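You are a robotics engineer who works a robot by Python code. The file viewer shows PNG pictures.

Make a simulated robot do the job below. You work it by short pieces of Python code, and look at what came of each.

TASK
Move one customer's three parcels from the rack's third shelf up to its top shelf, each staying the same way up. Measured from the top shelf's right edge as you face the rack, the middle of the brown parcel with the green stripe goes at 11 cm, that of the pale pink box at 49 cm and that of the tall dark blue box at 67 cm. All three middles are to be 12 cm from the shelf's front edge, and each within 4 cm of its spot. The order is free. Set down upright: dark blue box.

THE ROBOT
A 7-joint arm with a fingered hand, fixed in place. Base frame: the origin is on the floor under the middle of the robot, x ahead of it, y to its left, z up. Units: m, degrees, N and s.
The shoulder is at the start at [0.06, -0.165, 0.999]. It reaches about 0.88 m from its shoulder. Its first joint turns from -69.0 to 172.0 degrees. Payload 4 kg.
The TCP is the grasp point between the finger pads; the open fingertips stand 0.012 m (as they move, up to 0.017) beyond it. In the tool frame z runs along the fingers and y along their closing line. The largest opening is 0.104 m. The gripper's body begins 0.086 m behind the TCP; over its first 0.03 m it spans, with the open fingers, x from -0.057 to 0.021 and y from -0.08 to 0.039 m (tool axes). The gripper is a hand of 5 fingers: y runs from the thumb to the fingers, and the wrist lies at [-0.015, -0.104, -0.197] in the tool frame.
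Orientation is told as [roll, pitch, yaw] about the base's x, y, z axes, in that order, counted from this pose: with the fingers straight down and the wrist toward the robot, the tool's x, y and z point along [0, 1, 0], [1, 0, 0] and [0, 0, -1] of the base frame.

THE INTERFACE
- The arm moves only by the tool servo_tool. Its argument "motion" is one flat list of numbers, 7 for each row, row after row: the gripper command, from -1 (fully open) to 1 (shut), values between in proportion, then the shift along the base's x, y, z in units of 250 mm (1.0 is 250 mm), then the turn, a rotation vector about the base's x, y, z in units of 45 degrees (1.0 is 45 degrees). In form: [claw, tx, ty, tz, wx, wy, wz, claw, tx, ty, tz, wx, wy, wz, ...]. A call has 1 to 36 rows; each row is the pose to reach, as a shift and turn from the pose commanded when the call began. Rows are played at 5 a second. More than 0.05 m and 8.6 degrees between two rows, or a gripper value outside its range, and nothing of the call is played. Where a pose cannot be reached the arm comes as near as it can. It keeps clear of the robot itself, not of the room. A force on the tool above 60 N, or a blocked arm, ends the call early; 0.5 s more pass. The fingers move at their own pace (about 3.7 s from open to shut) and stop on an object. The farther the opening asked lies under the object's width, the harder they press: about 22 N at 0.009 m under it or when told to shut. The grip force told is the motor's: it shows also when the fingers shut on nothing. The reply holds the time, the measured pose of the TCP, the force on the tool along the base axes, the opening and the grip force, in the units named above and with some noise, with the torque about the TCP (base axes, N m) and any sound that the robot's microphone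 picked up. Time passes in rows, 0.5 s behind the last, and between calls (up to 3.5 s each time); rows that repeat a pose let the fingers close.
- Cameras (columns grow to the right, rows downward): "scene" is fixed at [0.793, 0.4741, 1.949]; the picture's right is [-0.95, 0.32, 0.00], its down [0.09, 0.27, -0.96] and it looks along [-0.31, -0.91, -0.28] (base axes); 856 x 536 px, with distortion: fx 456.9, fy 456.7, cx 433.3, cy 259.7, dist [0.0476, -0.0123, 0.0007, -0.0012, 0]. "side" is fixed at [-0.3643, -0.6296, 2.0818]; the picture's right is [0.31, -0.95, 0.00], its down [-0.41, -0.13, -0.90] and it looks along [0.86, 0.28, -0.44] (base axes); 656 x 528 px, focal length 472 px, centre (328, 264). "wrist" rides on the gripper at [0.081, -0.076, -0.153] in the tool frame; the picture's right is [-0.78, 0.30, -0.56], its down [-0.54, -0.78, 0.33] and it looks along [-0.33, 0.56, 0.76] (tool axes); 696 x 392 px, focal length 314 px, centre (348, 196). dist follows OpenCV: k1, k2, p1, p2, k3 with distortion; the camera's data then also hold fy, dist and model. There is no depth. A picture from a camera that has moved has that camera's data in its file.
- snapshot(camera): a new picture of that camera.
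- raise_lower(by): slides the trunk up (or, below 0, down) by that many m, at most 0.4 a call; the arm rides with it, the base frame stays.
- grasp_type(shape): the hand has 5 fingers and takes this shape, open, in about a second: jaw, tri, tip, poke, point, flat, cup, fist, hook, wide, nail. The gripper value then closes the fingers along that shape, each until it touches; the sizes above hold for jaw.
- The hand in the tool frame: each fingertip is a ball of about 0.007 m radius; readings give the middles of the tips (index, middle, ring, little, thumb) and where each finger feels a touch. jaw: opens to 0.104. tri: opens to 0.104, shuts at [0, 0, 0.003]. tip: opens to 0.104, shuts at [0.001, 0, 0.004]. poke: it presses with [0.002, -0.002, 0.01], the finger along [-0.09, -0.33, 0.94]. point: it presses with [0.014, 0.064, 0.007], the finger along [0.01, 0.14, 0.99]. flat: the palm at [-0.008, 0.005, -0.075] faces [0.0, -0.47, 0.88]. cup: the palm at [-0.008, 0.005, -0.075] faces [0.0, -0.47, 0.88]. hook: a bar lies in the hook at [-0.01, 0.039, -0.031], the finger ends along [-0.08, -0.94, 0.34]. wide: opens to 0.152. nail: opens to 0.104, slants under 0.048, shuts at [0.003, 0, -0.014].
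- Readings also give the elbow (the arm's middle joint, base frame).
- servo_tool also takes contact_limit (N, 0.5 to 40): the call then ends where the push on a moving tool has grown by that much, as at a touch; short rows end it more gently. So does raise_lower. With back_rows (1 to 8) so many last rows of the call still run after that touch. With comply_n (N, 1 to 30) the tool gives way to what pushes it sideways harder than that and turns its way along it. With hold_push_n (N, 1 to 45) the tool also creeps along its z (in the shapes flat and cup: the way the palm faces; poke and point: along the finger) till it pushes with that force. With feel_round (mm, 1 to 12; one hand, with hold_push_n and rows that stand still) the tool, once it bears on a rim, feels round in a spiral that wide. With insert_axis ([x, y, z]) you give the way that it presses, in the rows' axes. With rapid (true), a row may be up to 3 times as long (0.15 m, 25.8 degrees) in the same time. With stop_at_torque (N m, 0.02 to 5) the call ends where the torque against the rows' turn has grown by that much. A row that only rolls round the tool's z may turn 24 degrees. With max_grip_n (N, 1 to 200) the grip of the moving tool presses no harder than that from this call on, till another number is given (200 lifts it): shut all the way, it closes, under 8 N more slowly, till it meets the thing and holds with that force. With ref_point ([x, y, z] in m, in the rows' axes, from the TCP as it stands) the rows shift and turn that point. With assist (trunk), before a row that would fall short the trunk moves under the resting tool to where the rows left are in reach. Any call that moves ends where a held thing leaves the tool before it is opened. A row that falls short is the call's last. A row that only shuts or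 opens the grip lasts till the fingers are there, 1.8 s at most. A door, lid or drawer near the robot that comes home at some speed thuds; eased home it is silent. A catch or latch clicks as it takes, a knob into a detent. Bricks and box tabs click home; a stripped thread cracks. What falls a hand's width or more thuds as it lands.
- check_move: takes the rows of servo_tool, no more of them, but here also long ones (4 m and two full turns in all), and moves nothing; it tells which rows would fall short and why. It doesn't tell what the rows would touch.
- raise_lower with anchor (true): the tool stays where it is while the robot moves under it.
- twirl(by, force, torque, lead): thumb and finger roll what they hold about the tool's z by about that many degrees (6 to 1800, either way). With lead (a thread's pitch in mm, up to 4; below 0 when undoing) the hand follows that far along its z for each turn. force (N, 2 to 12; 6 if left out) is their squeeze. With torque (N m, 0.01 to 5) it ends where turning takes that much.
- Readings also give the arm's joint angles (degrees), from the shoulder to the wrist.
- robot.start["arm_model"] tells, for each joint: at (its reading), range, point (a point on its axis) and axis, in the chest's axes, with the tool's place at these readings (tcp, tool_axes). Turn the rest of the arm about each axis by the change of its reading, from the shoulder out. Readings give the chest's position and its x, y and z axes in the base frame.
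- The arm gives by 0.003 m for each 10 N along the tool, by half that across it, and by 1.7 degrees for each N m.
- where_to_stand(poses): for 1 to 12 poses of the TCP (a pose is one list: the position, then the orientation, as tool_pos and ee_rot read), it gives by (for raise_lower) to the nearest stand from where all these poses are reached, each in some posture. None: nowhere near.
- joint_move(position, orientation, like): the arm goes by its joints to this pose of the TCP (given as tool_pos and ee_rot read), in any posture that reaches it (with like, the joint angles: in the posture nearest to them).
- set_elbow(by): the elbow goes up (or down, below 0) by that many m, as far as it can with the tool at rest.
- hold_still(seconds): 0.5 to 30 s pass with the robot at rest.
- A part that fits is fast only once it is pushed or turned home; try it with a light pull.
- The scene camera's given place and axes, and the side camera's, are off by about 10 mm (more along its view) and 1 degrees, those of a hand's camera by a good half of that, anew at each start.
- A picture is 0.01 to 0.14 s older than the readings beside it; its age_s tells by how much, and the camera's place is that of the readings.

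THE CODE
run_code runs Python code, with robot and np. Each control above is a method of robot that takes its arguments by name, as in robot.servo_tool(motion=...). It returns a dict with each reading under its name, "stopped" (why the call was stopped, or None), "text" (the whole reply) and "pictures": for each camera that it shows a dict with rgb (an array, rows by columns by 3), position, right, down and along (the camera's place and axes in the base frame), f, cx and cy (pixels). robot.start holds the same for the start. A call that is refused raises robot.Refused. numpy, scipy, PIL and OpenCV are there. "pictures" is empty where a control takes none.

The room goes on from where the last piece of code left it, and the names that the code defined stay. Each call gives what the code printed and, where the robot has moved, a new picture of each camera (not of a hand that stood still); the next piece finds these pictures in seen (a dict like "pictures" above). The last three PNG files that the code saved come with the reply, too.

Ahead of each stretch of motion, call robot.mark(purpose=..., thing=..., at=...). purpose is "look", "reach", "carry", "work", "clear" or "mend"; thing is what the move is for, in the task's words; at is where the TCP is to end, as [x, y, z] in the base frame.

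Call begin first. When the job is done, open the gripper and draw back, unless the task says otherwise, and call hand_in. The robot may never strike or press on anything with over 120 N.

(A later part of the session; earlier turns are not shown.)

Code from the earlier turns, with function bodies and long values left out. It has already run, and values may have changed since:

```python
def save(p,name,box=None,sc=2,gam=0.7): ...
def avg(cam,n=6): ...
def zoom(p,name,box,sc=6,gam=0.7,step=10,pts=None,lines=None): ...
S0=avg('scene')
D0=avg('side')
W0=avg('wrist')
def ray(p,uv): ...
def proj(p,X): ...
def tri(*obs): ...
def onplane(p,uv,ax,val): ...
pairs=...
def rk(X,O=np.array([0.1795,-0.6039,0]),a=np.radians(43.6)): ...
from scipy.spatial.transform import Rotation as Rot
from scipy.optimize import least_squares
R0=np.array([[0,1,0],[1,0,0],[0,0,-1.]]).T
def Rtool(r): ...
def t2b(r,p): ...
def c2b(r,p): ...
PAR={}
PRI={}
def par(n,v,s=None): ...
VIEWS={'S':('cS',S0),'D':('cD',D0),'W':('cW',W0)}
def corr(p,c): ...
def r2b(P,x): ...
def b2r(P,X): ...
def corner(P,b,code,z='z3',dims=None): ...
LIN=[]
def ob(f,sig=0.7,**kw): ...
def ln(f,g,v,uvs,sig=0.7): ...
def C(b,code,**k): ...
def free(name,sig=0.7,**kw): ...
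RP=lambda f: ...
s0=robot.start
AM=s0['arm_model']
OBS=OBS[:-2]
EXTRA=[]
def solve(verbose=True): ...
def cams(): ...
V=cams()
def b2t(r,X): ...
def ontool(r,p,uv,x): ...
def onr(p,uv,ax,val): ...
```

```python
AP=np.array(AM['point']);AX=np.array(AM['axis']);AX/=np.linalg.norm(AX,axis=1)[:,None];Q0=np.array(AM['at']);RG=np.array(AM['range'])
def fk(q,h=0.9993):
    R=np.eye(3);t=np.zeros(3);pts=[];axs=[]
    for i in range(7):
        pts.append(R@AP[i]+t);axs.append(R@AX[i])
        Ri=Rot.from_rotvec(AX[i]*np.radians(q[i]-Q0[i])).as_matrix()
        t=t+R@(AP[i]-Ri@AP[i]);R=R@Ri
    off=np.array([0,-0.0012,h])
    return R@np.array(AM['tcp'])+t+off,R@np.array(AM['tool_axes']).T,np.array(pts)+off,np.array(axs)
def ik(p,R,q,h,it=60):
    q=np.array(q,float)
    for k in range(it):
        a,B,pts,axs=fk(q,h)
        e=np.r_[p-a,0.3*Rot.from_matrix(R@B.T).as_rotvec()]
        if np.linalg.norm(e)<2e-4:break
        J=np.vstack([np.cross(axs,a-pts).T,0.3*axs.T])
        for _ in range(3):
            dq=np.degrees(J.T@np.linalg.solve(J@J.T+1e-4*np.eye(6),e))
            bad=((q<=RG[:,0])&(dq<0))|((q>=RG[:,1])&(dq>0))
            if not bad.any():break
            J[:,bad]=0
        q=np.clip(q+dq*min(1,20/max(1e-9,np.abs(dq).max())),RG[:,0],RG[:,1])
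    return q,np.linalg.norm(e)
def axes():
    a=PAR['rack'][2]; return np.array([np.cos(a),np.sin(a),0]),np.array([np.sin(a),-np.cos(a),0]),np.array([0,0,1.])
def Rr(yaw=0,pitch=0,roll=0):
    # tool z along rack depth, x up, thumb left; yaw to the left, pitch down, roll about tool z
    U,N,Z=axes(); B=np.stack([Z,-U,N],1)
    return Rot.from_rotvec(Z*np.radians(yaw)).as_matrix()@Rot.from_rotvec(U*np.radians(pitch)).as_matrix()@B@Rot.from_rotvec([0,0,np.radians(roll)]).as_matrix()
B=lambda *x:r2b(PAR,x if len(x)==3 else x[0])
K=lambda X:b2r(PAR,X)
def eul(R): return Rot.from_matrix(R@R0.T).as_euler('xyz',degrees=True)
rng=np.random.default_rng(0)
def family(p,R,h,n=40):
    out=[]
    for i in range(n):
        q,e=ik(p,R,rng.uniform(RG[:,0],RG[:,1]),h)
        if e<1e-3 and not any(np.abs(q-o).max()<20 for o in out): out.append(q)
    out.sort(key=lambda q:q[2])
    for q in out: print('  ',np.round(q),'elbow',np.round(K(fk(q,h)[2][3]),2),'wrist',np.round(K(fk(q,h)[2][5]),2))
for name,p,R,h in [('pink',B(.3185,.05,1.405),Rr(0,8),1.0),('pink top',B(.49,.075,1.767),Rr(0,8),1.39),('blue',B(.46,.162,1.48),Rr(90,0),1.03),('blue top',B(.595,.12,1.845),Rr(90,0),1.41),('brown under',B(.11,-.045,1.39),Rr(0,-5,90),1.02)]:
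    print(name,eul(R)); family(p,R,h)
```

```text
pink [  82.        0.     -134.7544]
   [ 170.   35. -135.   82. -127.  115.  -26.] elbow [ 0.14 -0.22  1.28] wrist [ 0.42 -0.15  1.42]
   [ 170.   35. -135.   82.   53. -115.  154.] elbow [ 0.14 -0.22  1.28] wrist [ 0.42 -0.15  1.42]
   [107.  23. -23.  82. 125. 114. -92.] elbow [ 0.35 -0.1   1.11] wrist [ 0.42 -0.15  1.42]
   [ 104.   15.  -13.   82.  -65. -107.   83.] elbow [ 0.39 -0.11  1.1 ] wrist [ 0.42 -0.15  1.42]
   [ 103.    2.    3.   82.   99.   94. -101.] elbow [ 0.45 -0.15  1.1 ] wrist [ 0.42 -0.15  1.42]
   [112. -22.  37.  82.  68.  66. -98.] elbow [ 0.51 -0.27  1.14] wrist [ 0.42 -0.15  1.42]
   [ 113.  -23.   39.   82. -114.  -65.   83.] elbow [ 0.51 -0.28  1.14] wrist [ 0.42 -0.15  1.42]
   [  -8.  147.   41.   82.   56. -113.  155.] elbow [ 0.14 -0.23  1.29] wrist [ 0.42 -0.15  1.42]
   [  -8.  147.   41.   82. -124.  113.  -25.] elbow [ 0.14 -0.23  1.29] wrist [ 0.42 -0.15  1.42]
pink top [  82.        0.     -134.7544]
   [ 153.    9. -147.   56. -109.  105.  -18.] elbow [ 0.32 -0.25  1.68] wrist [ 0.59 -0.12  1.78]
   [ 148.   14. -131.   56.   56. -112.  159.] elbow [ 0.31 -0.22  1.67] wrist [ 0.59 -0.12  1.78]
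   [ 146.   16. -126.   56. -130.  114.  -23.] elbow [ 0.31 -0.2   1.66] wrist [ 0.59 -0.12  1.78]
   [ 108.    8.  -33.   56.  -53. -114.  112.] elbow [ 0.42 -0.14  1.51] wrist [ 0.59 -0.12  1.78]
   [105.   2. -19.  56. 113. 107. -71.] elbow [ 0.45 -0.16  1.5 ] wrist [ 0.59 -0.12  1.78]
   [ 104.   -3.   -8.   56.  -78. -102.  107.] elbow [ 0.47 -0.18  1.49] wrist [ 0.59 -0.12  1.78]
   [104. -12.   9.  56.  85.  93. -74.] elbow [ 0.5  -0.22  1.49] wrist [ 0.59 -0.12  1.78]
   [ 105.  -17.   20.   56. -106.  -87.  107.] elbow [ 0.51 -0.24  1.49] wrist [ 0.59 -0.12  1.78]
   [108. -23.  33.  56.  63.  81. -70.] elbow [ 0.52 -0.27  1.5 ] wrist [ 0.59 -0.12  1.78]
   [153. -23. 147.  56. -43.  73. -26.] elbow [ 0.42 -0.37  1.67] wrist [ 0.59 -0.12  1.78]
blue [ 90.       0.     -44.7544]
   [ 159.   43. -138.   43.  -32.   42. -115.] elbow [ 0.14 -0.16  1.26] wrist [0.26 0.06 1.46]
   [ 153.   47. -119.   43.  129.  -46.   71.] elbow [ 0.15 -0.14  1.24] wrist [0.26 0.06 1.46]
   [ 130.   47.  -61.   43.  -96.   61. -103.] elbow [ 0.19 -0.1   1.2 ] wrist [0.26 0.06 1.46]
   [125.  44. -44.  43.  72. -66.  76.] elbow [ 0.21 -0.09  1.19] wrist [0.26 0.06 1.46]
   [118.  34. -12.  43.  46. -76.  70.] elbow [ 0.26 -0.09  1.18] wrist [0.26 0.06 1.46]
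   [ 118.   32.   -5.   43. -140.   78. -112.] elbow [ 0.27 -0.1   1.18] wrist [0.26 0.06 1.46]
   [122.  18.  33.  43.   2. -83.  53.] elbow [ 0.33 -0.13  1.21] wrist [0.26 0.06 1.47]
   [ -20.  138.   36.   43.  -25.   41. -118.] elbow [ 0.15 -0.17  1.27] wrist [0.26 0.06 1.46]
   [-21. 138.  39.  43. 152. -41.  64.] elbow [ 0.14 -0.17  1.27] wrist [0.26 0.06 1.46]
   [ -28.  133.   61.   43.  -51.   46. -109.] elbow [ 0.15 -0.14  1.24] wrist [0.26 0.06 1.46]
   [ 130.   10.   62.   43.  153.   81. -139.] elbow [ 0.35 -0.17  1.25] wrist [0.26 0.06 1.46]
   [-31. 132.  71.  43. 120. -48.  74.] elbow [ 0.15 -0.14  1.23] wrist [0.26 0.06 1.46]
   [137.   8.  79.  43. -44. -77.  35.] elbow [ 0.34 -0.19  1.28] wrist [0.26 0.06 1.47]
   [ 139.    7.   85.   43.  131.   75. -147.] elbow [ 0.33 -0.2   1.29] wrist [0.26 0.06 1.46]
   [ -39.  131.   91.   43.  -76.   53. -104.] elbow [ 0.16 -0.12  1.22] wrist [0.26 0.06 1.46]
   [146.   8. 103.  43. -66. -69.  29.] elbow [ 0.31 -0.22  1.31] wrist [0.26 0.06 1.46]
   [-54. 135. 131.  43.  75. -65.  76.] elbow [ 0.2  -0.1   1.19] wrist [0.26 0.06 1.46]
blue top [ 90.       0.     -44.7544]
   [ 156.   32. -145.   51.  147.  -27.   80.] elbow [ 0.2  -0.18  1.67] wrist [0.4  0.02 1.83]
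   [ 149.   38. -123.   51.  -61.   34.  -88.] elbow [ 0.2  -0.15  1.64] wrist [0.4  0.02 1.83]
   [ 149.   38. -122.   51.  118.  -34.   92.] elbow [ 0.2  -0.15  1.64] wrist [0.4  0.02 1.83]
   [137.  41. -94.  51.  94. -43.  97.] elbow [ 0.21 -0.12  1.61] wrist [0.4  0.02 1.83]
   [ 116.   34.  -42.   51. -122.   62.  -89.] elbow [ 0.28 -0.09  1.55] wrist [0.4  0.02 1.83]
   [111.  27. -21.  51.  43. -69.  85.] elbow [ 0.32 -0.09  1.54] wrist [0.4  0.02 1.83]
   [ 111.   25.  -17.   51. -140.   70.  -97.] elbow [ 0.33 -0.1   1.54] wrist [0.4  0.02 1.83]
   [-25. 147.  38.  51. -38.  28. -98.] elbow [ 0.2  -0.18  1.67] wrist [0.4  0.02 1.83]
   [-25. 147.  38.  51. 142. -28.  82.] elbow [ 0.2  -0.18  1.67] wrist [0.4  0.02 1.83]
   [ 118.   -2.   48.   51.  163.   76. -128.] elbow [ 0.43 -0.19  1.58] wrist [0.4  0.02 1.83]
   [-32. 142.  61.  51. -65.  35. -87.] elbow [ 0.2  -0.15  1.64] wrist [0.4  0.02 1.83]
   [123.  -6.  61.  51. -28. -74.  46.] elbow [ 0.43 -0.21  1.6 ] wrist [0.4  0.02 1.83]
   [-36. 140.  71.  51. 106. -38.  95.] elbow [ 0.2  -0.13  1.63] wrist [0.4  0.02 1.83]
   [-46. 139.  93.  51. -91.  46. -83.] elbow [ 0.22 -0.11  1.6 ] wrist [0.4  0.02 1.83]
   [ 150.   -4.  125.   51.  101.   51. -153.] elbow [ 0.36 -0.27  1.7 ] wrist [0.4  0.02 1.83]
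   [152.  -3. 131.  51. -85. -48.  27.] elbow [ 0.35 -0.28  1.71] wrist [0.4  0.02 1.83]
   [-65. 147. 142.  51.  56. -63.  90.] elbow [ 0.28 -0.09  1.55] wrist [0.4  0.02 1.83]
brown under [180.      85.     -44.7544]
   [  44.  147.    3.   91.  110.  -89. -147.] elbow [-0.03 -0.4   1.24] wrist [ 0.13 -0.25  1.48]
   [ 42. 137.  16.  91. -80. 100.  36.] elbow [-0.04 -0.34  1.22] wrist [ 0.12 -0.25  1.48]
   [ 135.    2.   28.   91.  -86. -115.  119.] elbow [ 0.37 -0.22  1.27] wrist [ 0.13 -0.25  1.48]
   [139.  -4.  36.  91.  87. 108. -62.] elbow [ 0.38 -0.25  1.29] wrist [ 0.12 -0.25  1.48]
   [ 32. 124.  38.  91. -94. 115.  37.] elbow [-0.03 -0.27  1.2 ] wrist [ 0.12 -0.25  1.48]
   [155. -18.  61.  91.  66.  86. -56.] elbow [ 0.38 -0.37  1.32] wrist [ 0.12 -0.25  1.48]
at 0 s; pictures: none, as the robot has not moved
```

```python
from scipy.ndimage import gaussian_filter1d
LAST=robot.start
CMD=[np.array(LAST['tool_pos']),Rtool(LAST)]
GRIP=-1.0
def path(wps,v=0.03,w=6.0,blend=0.6,start=None,g0=None,ramp=2.0):
    # wps: list of (p,R,g); corner-rounded path with eased speed; returns list of (p,R,g)
    p,R=start or CMD; g=GRIP if g0 is None else g0
    Rs=R; X=[np.r_[p,Rot.from_matrix(R).as_quat(),g]]
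    for p1,R1,g1 in wps:
        g1=g if g1 is None else g1
        rv=Rot.from_matrix(R1@R.T).as_rotvec()
        n=max(1,int(round(20*max(np.linalg.norm(p1-p)/v,np.degrees(np.linalg.norm(rv))/w))))
        for t in np.arange(1,n+1)/n:
            q=(Rot.from_rotvec(rv*t)*Rot.from_matrix(R)).as_quat()
            if q@X[-1][3:7]<0:q=-q
            X.append(np.r_[p+(p1-p)*t,q,g+(g1-g)*t])
        p,R,g=p1,R1,g1
    X=np.array(X); m=len(X)
    if blend>0 and len(wps)>1:
        k=m-1; Y=np.vstack([2*X[0]-X[k:0:-1],X,2*X[-1]-X[-2::-1]])
        Y=gaussian_filter1d(Y,20*blend,axis=0,mode='nearest')[k:k+m]; Y[0]=X[0];Y[-1]=X[-1]; X=Y
    n=int(np.ceil((m-1)/20+ramp)); t=np.linspace(0,n,n*20+1)
    vel=np.minimum(1,np.minimum(t,n-t)/ramp); s=np.r_[0,np.cumsum((vel[1:]+vel[:-1])/2)]; s=(s/s[-1]*(m-1))[20::20]
    out=[]
    for a in s:
        x=np.array([np.interp(a,np.arange(m),X[:,j]) for j in range(8)])
        out.append((x[:3],Rot.from_quat(x[3:7]).as_matrix(),float(np.clip(x[7],-1,1))))
    return out
def rows(pl):
    o=[]
    for p,R,g in pl: o+=[g,*((p-CMD[0])/0.25),*(np.degrees(Rot.from_matrix(R@CMD[1].T).as_rotvec())/45)]
    return [float(x) for x in o]
def show(r):
    print(r['text']); print('  rack tcp',K(r['tool_pos']),'elbow',K(r['elbow']))
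def go(pl,quiet=False,**kw):
    global LAST,GRIP
    r=robot.servo_tool(motion=rows(pl),**kw); LAST=r
    if r['stopped'] or 'hold_push_n' in kw or 'comply_n' in kw: CMD[:]=[np.array(r['tool_pos']),Rtool(r)]
    else: CMD[:]=[pl[-1][0].copy(),pl[-1][1].copy()]
    GRIP=pl[-1][2]
    if quiet and not r['stopped']: print('t',r['time'],'tcp',K(r['tool_pos']),'F',r['contact_force'],'T',r['torque'],'w',r['grip_width'],r['grip_force'],'q',r['joint angles'])
    else: show(r)
    return r
HP=np.array([[.006,.09,-.005],[-.03,.09,-.005],[-.05,.08,-.02],[0,-.09,-.005],[-.058,.03,-.06],[-.058,-.04,-.12],[.081,-.076,-.153],[-.015,-.104,-.197]])
def sim(pl,q=None,h=None,every=2):
    q=np.array(LAST['joint angles'] if q is None else q,float); h=LAST['chest position'][2] if h is None else h
    for i,(p,R,g) in enumerate(pl):
        q,e=ik(p,R,q,h)
        if i%every==0 or i==len(pl)-1 or e>1e-3:
            pts=np.array([K(p+R@x) for x in HP])
            print(i,np.round(q),'e%.4f'%e,'tcp',np.round(K(p),3),'elb',np.round(K(fk(q,h)[2][3]),2),'wr',np.round(pts[-1],2),'max n %.3f'%pts[:,1].max())
    return q
def gw(w,W=0.152): return 1-2*w/W
Rp=Rr(6,5)
pg=B(PAR['pink'][0],PAR['pink'][1]-PAR['pinkD'][1]/2+0.012,PAR['z3'][0]+0.062)
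U,N,Z=axes()
pre=pg-0.06*N+0.005*Z
print(np.degrees(np.linalg.norm(Rot.from_matrix(Rp@CMD[1].T).as_rotvec())))
pl=path([(pre,Rp,gw(.125))],w=7); print(len(pl)); sim(pl)
print(robot.check_move(motion=rows(pl))['text'])
```

```text
142.78460098346272
23
0 [ 163.    3. -107.   30.  120. -113.   30.] e0.0000 tcp [ 0.562 -0.254  1.398] elb [ 0.3  -0.32  1.32] wr [ 0.48 -0.32  1.59] max n -0.162
2 [ 168.   13. -108.   48.  118. -105.   43.] e0.0000 tcp [ 0.541 -0.234  1.399] elb [ 0.24 -0.3   1.33] wr [ 0.44 -0.32  1.58] max n -0.141
4 [ 170.   21. -105.   62.  108. -102.   57.] e0.0000 tcp [ 0.518 -0.211  1.399] elb [ 0.2  -0.28  1.32] wr [ 0.41 -0.33  1.55] max n -0.119
6 [ 170.   28. -101.   72.   97. -103.   70.] e0.0000 tcp [ 0.494 -0.188  1.4  ] elb [ 0.17 -0.26  1.3 ] wr [ 0.38 -0.33  1.53] max n -0.098
8 [ 170.   33.  -99.   81.   87. -104.   82.] e0.0000 tcp [ 0.471 -0.165  1.401] elb [ 0.15 -0.24  1.29] wr [ 0.37 -0.33  1.5 ] max n -0.081
10 [ 170.   37.  -99.   88.   79. -107.   93.] e0.0001 tcp [ 0.447 -0.143  1.402] elb [ 0.13 -0.23  1.28] wr [ 0.36 -0.33  1.48] max n -0.066
12 [ 170.   39. -100.   94.   70. -110.  104.] e0.0000 tcp [ 0.424 -0.12   1.403] elb [ 0.12 -0.22  1.27] wr [ 0.36 -0.33  1.46] max n -0.054
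14 [ 170.   41. -103.   97.   63. -114.  114.] e0.0000 tcp [ 0.401 -0.097  1.404] elb [ 0.11 -0.21  1.26] wr [ 0.36 -0.31  1.44] max n -0.041
15 [ 170.   42. -105.   98.   59. -115.  119.] e0.0023 tcp [ 0.389 -0.086  1.405] elb [ 0.11 -0.21  1.26] wr [ 0.37 -0.31  1.43] max n -0.036
16 [ 170.   43. -107.   99.   56. -115.  124.] e0.0105 tcp [ 0.377 -0.074  1.405] elb [ 0.11 -0.21  1.26] wr [ 0.37 -0.3   1.42] max n -0.031
17 [ 170.   43. -110.   98.   53. -115.  128.] e0.0185 tcp [ 0.365 -0.063  1.406] elb [ 0.11 -0.21  1.26] wr [ 0.38 -0.29  1.42] max n -0.027
18 [ 170.   43. -113.   97.   50. -115.  133.] e0.0263 tcp [ 0.354 -0.051  1.406] elb [ 0.11 -0.2   1.26] wr [ 0.38 -0.27  1.41] max n -0.023
19 [ 170.   43. -117.   95.   48. -115.  138.] e0.0334 tcp [ 0.342 -0.04   1.406] elb [ 0.11 -0.21  1.26] wr [ 0.39 -0.26  1.41] max n -0.019
20 [ 170.   41. -120.   92.   47. -115.  144.] e0.0397 tcp [ 0.33  -0.028  1.407] elb [ 0.12 -0.21  1.26] wr [ 0.4  -0.24  1.41] max n -0.016
21 [ 170.   40. -123.   90.   47. -115.  148.] e0.0434 tcp [ 0.321 -0.02   1.407] elb [ 0.12 -0.21  1.27] wr [ 0.4  -0.23  1.41] max n -0.013
22 [ 170.   39. -125.   89.   47. -115.  150.] e0.0445 tcp [ 0.318 -0.017  1.407] elb [ 0.12 -0.21  1.27] wr [ 0.4  -0.22  1.41] max n -0.012
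would fall short: row 16, 17, 18, 19, 20, 21, 22, 23 (row 16: joint 1, 6 at its end (1 is at the shoulder); short by 0.008 m and 3.0 degrees; another posture of the arm reaches the last pose; with assist the robot looks for a place from which the rows are in reach)
fingertips at the last pose, as now bent (base frame): [[0.358, -0.412, 1.413], [0.357, -0.412, 1.396], [0.352, -0.409, 1.38], [0.338, -0.395, 1.366], [0.43, -0.319, 1.407]]
at 0 s; pictures: scene, wrist, side
```

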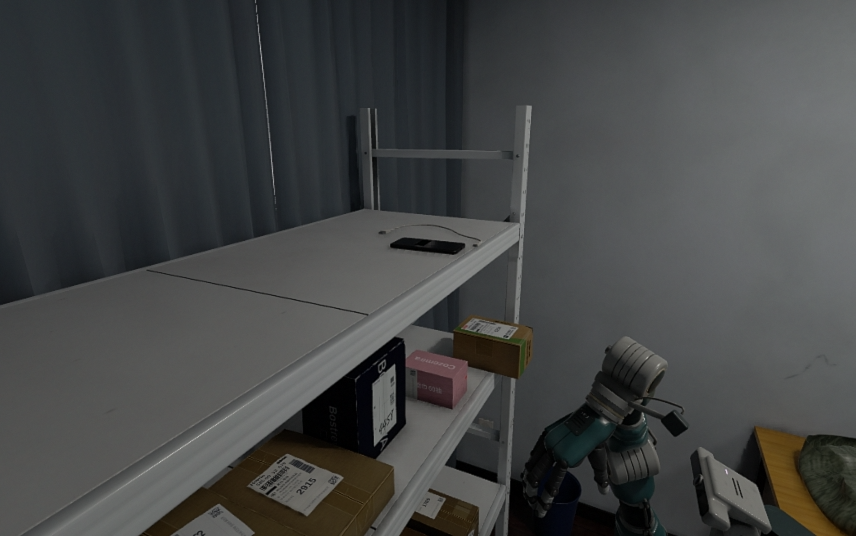

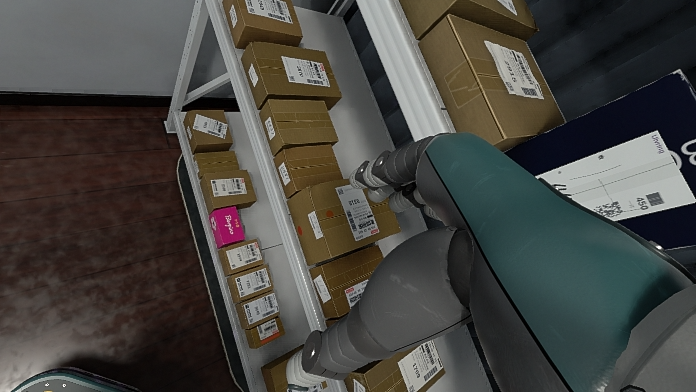

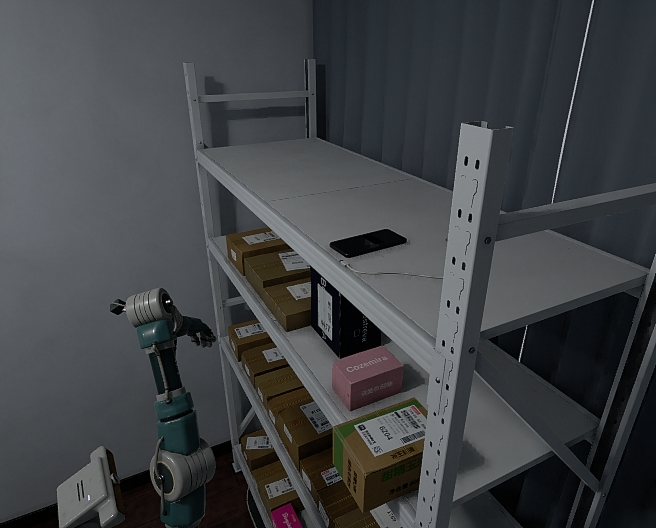

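```python
def swivel(p,R,h,q):
    # trace self-motion both ways from a solution
    out=[q]
    for sg in(1,-1):
        c=q.copy();prev=None
        for k in range(60):
            a,Bm,pts,axs=fk(c,h);J=np.vstack([np.cross(axs,a-pts).T,axs.T]);nv=np.linalg.svd(J)[2][-1]
            if prev is None: nv=nv*sg*np.sign(nv[2])
            elif nv@prev<0:nv=-nv
            prev=nv;d=c+8*nv
            if (d<RG[:,0]).any() or (d>RG[:,1]).any():break
            c,e=ik(p,R,d,h)
            if e>1e-3:break
            out.append(c)
    return out
marg=lambda q:np.min(np.minimum(q-RG[:,0],RG[:,1]-q))
def best(p,R,h,seed):
    q,e=ik(p,R,seed,h,150)
    if e>1e-3:return None
    return max(swivel(p,R,h,q),key=marg)
sA=[150,35,-120,82,53,-100,150]; sC=[103,2,3,82,-81,-94,79]
for nm,pp,R,hs in [('grasp',(.3185,.043,1.402),Rr(6,5),[1.0,1.1,1.2,1.3,1.41]),('out',(.3185,-.165,1.415),Rr(6,5),[1.0,1.1,1.2,1.3,1.41]),('out30',(.28,-.165,1.415),Rr(30,5),[1.0,1.1,1.2,1.3,1.41]),('up',(.45,-.165,1.80),Rr(15,5),[1.35,1.41]),('up30',(.28,-.165,1.80),Rr(30,5),[1.35,1.41]),('place',(.487,.066,1.764),Rr(6,5),[1.35,1.41]),('back',(.487,-.03,1.77),Rr(6,5),[1.35,1.41])]:
    for h in hs:
        o=[]
        for sd in(sA,sC):
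            q=best(B(pp),R,h,sd); o.append('none' if q is None else '%s m%.0f elb%s'%(np.round(q),marg(q),np.round(K(fk(q,h)[2][3]),2)))
        print(nm,h,*o,sep=' | ')
```

```text
grasp | 1.0 | [ 170.   41. -129.   89.   47. -115.  153.] m0 elb[ 0.12 -0.21  1.26] | [101.   1.   5.  89. -76. -92.  75.] m23 elb[ 0.45 -0.16  1.09]
grasp | 1.1 | none | [ 85.   1.   6. 108. -74. -92.  73.] m23 elb[ 0.46 -0.15  1.09]
grasp | 1.2 | none | [ 67.   0.   7. 122. -73. -90.  76.] m22 elb[ 0.45 -0.17  1.09]
grasp | 1.3 | none | [  47.   14.    1.  131.  -64. -102.   92.] m13 elb[ 0.35 -0.16  1.09]
grasp | 1.41 | [  24.   19.   -1.  135.  -62. -102.  113.] m9 elb[ 0.25 -0.21  1.13] | [  24.   23.   -3.  135.  -60. -105.  115.] m9 elb[ 0.24 -0.2   1.13]
out | 1.0 | none | [ 111.  -15.   -5.  101.  -96. -103.   55.] m8 elb[ 0.5  -0.25  1.14]
out | 1.1 | none | [  96.  -16.  -11.  120. -100. -103.   49.] m7 elb[ 0.52 -0.23  1.15]
out | 1.2 | none | [  80.  -11.  -20.  137. -104. -107.   48.] m7 elb[ 0.51 -0.21  1.16]
out | 1.3 | none | none
out | 1.41 | none | none
out30 | 1.0 | none | [ 124.  -16.    8.  108.  -81. -109.   38.] m6 elb[ 0.48 -0.27  1.2 ]
out30 | 1.1 | none | [ 112.  -18.    5.  129.  -86. -110.   28.] m5 elb[ 0.51 -0.26  1.24]
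out30 | 1.2 | none | none
out30 | 1.3 | none | none
out30 | 1.41 | none | none
up | 1.35 | none | [ 114.  -20.   -8.   81.  -87. -111.   74.] m3 elb[ 0.51 -0.28  1.5 ]
up | 1.41 | none | [ 104.  -21.  -12.   94.  -91. -111.   70.] m2 elb[ 0.53 -0.27  1.5 ]
up30 | 1.35 | none | [ 128.  -15.   10.  100.  -80. -108.   42.] m7 elb[ 0.46 -0.28  1.57]
up30 | 1.41 | none | [ 121.  -16.    7.  114.  -82. -110.   35.] m5 elb[ 0.48 -0.27  1.59]
place | 1.35 | [ 153.   15. -133.   58.   58. -106.  157.] m9 elb[ 0.29 -0.23  1.64] | [106.  -4.  -5.  58. -76. -97. 104.] m18 elb[ 0.47 -0.19  1.47]
place | 1.41 | [ 153.   20. -133.   72.   58. -110.  168.] m4 elb[ 0.27 -0.21  1.7 ] | [ 95.  -4.  -6.  72. -77. -98. 101.] m17 elb[ 0.48 -0.18  1.46]
back | 1.35 | [ 165.    9. -139.   69.   72. -111.  163.] m4 elb[ 0.27 -0.3   1.67] | [ 106.  -13.   -5.   69.  -86. -102.   93.] m10 elb[ 0.5  -0.23  1.46]
back | 1.41 | none | [  95.  -13.   -7.   82.  -88. -102.   90.] m10 elb[ 0.51 -0.22  1.46]
at 0 s; pictures: none, as the robot has not moved
```

```python
robot.mark(purpose='reach',thing='pale pink box',at=[float(x) for x in pg])
r=robot.grasp_type(shape='wide'); LAST=r; show(r); rW=r
S1=avg('scene');W1=avg('wrist');D1=avg('side')
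zoom(S1,'a.png',(490,380,680,536),7)
zoom(W1,'b.png',(200,90,560,392),4,step=20)
```

```text
time: 0.9
tool_pos: [0.3956, -0.0228, 1.3974]
ee_rot: [0.1, 0.1, 0.0]
contact_force: [0.1, 0.2, -0.8]
torque: [-0.01, 0.02, 0.03]
grip_width: 0.149
grip_force: 0.2
shape: wide
fingertips: [[0.0061, 0.0819, -0.0123], [-0.011, 0.0797, -0.0103], [-0.0276, 0.0796, -0.0121], [-0.0455, 0.0745, -0.0337], [0.0001, -0.0842, -0.0138]]
joint angles: [162.6, 0.6, -106.4, 26.0, 120.4, -115.2, 27.1]
elbow: [0.1685, -0.15, 1.321]
trunk travel left (down, up): [-0.494, 0.416]
chest position: [-0.0, -0.0012, 0.9993]
chest axes: [[1.0, 0.0, -0.0014], [0.0, 1.0, 0.0012], [0.0014, -0.0012, 1.0]]
  rack tcp [ 0.5648 -0.257   1.3974] elbow [ 0.3146 -0.3287  1.321 ]
at 1 s; pictures: scene, wrist, side, a.png, b.png
```

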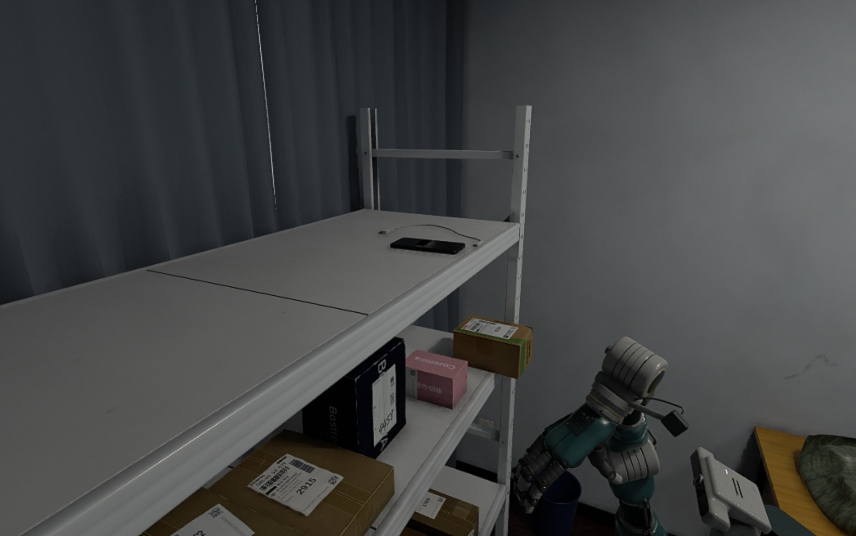

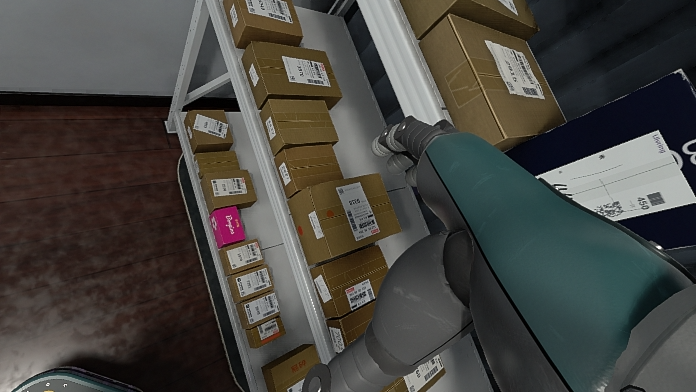

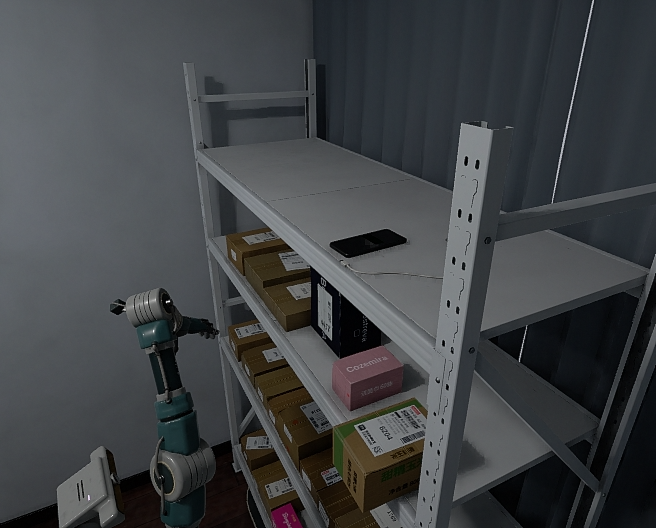

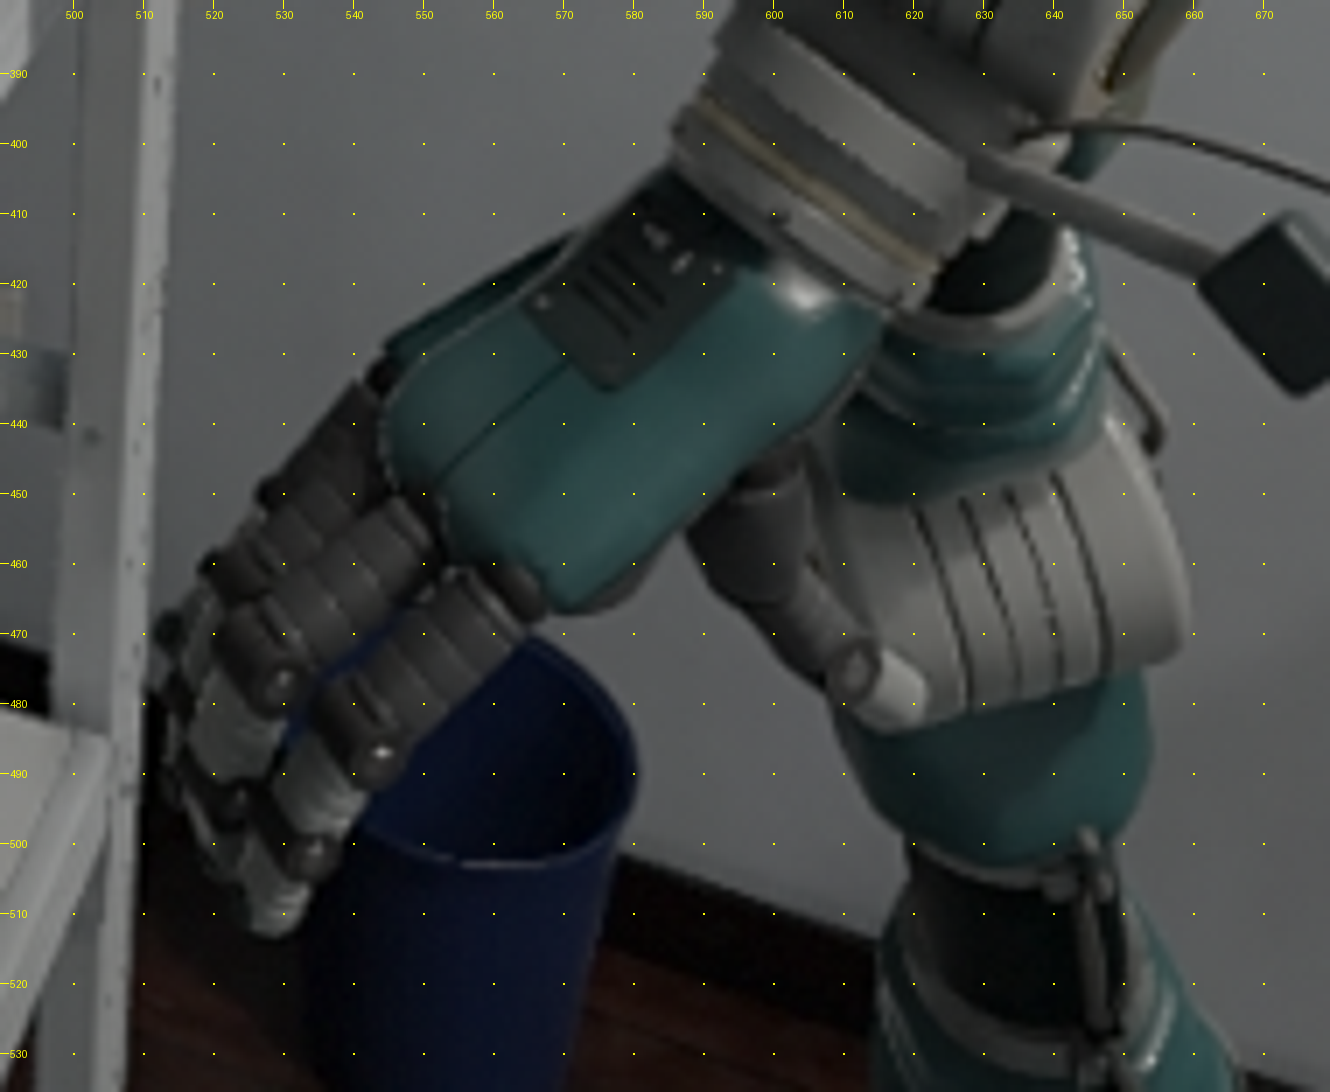

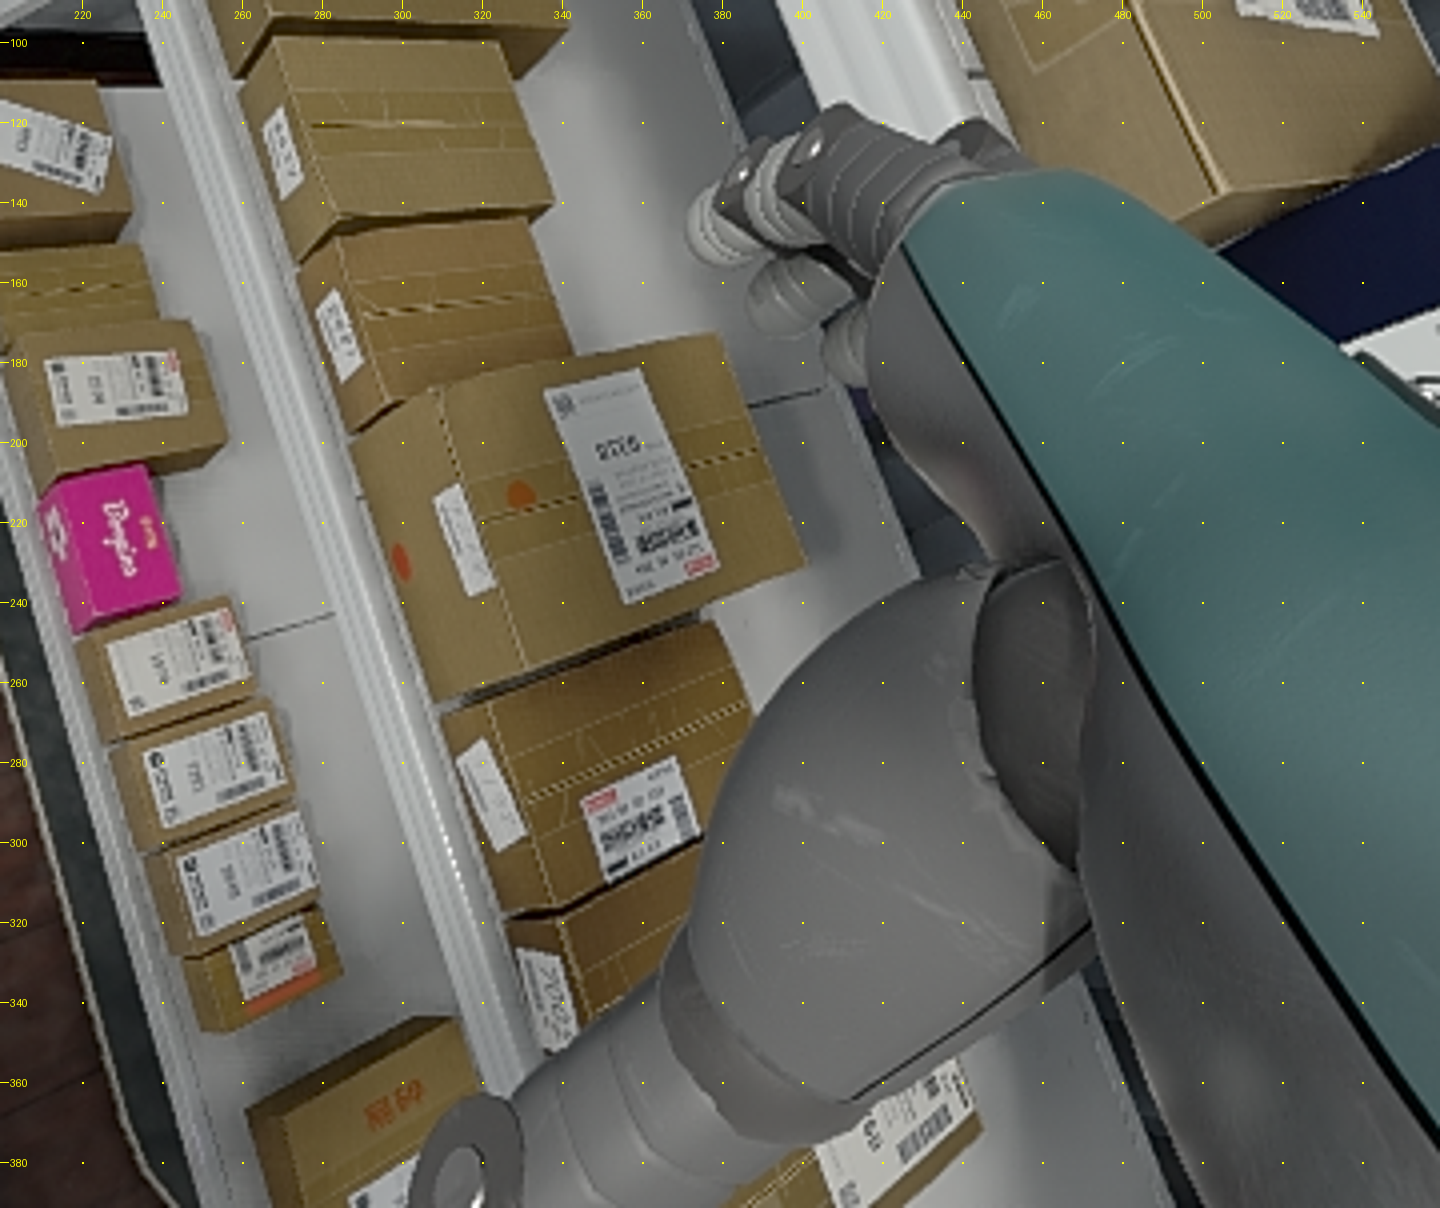

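```python
cS=lambda p:corr(p,PAR['cS']);cD=lambda p:corr(p,PAR['cD']);cW=lambda p:corr(p,PAR['cW'])
for k,a,b in [('thumb IP',(611.5,475),(314,384)),('idx DIP',(534.5,500.5),(385,133)),('idx PIP',(544,487),(402,126))]:
    X,e=tri((cS(S1),a),(cW(W1),b)); print(k,b2t(rW,X),e)
for k,uv,x in [('tip',(617.5,480),0),('inner',(608,479),0),('inner',(602,473),0),('inner',(596,466),0),('inner',(591,462),0),('inner',(587.5,455),0),('outer',(605,457),0),('outer',(613,469),0),('idx tip',(528.5,509.5),.006)]:
    print(k,ontool(rW,cS(S1),uv,x))
```

```text
thumb IP [ 0.0101 -0.064  -0.0319] [array([-0.1, -0.1]), array([-0.7,  0. ])]
idx DIP [ 0.0147  0.0738 -0.0294] [array([-0., -0.]), array([-0., -0.])]
idx PIP [ 0.0175  0.0611 -0.0513] [array([0.1, 0.1]), array([0.3, 0. ])]
tip [ 0.     -0.087  -0.0074]
inner [ 0.     -0.068  -0.0145]
inner [ 0.     -0.0551 -0.0293]
inner [-0.     -0.0422 -0.0456]
inner [ 0.     -0.0321 -0.0555]
inner [ 0.     -0.0243 -0.0701]
outer [ 0.     -0.0575 -0.058 ]
outer [ 0.     -0.0756 -0.0312]
idx tip [ 0.006   0.0772 -0.0065]
at 1 s; pictures: none, as the robot has not moved
```

```python
Rp=Rr(0,22,180)
pre=B(PAR['pink'][0],-0.04,PAR['z3'][0]+0.06)
pl=path([(pre,Rp,gw(.115))],v=0.03,w=7); print(len(pl)); q=sim(pl)
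print(robot.check_move(motion=rows(pl))['text'])
for nm,pp,R,h in [('grasp',(.3185,.045,1.363),Rr(0,15,180),1.0),('out',(.3185,-.165,1.38),Rr(0,15,180),1.0),('out2',(.40,-.165,1.40),Rr(0,15,180),1.0),('up',(.48,-.165,1.78),Rr(0,15,180),1.4),('place',(.487,.066,1.725),Rr(0,15,180),1.4),('place2',(.487,.13,1.764),Rr(0,35,180),1.4)]:
    q,e=ik(B(pp),R,q,h); print(nm,np.round(q),round(e,4),np.round(K(fk(q,h)[2][3]),2),np.round(K(fk(q,h)[2][5]),2))
```

```text
14
0 [ 163.    2. -107.   29.  120. -114.   26.] e0.0002 tcp [ 0.56  -0.252  1.398] elb [ 0.3  -0.32  1.32] wr [ 0.48 -0.32  1.59] max n -0.161
2 [ 166.   10. -107.   41.  116. -110.   17.] e0.0000 tcp [ 0.524 -0.221  1.398] elb [ 0.26 -0.3   1.33] wr [ 0.45 -0.31  1.59] max n -0.137
4 [ 169.   19. -108.   52.  112. -106.    6.] e0.0000 tcp [ 0.483 -0.185  1.399] elb [ 0.21 -0.28  1.32] wr [ 0.41 -0.3   1.57] max n -0.113
6 [ 170.   28. -105.   63.  104. -104.   -4.] e0.0000 tcp [ 0.442 -0.148  1.399] elb [ 0.17 -0.26  1.3 ] wr [ 0.36 -0.29  1.56] max n -0.092
8 [ 170.   37. -101.   72.   97. -101.  -16.] e0.0002 tcp [ 0.401 -0.112  1.399] elb [ 0.13 -0.23  1.28] wr [ 0.32 -0.27  1.54] max n -0.073
10 [170.  46. -98.  79.  92. -98. -31.] e0.0001 tcp [ 0.36  -0.076  1.4  ] elb [ 0.1  -0.2   1.25] wr [ 0.27 -0.25  1.51] max n -0.053
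12 [170.  54. -96.  83.  90. -94. -45.] e0.0000 tcp [ 0.324 -0.045  1.4  ] elb [ 0.07 -0.18  1.21] wr [ 0.22 -0.22  1.49] max n -0.036
13 [170.  55. -96.  83.  89. -94. -47.] e0.0001 tcp [ 0.318 -0.04   1.4  ] elb [ 0.06 -0.18  1.21] wr [ 0.21 -0.22  1.49] max n -0.033
every row is in reach
fingertips at the last pose, as now bent (base frame): [[0.422, -0.28, 1.4], [0.427, -0.287, 1.415], [0.429, -0.29, 1.432], [0.417, -0.285, 1.455], [0.306, -0.399, 1.406]]
grasp [164.  65. -98.  89.  82. -81. -54.] 0.0 [ 0.05 -0.15  1.16] [ 0.21 -0.14  1.43]
out [ 170.   54.  -81.  102.   89. -105.  -32.] 0.0 [ 0.06 -0.19  1.21] [ 0.21 -0.35  1.45]
out2 [ 166.   44.  -84.   96.   85. -100.  -28.] 0.0001 [ 0.11 -0.2   1.25] [ 0.3  -0.35  1.47]
up [161.  37. -87.  96.  81. -95. -21.] 0.0001 [ 0.16 -0.2   1.67] [ 0.38 -0.35  1.85]
place [144.  52. -93.  88.  70. -72. -38.] 0.0001 [ 0.14 -0.12  1.58] [ 0.38 -0.12  1.79]
place2 [143.  33. -91.  40.  88. -80. -59.] 0.0001 [ 0.23 -0.15  1.64] [ 0.38 -0.02  1.89]
at 1 s; pictures: scene, wrist, side
```

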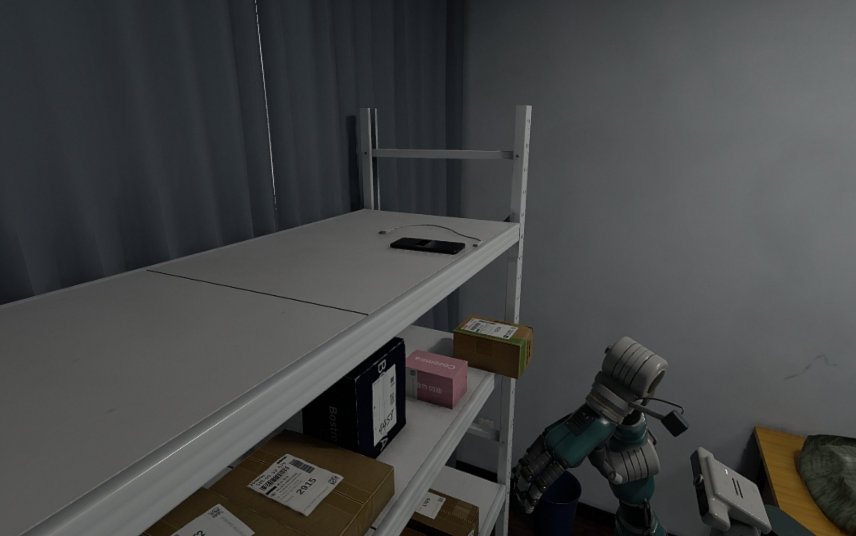

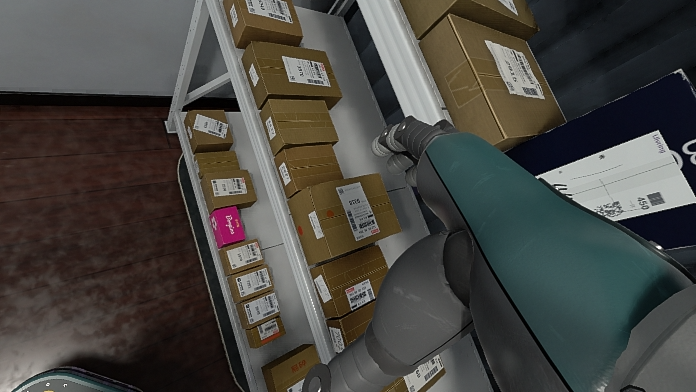

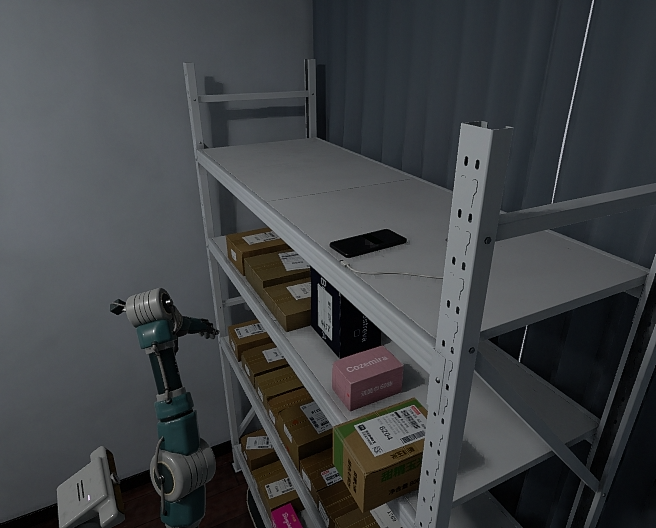

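```python
r=go(pl); r2=r
S2=avg('scene');W2=avg('wrist');D2=avg('side')
EDG=[('TFL','TFR'),('TFR','TBR'),('TBR','TBL'),('TBL','TFL'),('BFL','BFR'),('BFR','BBR'),('BBR','BBL'),('BBL','BFL'),('TFL','BFL'),('TFR','BFR'),('TBL','BBL'),('TBR','BBR')]
def wire(cam,names,**k):
    L=[]
    for b in names:
        for a,c in EDG:
            X=np.array([corner(PAR,b,a,**k),corner(PAR,b,c,**k)])
            if ((X-cam['position'])@cam['along']>0.02).all(): L.append(proj(cam,X))
    return L
def tips(cam,r): return proj(cam,[t2b(r,t) for t in r['fingertips']])
zoom(W2,'a.png',(0,0,696,392),2.4,step=20,pts=tips(cW(W2),r),lines=wire(cW(W2),['pink','blue']))
zoom(S2,'b.png',(390,300,620,460),6,pts=tips(cS(S2),r))
zoom(D2,'c.png',(190,320,410,500),6,pts=tips(cD(D2),r))
```

```text
time: 5.0
tool_pos: [0.374, -0.3484, 1.3993]
ee_rot: [-67.8, 0.1, 45.3]
contact_force: [0.3, -0.4, 0.7]
torque: [0.01, 0.03, 0.01]
grip_width: 0.1133
grip_force: 0.1
shape: wide
fingertips: [[0.0062, 0.0638, -0.0002], [-0.0103, 0.0641, 0.0013], [-0.0268, 0.0655, -0.0031], [-0.0428, 0.0623, -0.0227], [0.0003, -0.0655, -0.001]]
joint angles: [159.3, 54.1, -78.4, 83.4, 82.3, -101.3, -46.7]
elbow: [0.1309, -0.4267, 1.1996]
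joints allow a turn about the tool's z of: [110.0, -40.0]
trunk travel left (down, up): [-0.494, 0.416]
chest position: [0.0012, -0.0027, 0.9995]
chest axes: [[1.0, 0.0, -0.0009], [0.0, 1.0, 0.0033], [0.0009, -0.0033, 1.0]]
  rack tcp [ 0.3184 -0.0431  1.3993] elbow [ 0.0916 -0.1606  1.1996]
at 5 s; pictures: scene, wrist, side, a.png, b.png, c.png
```

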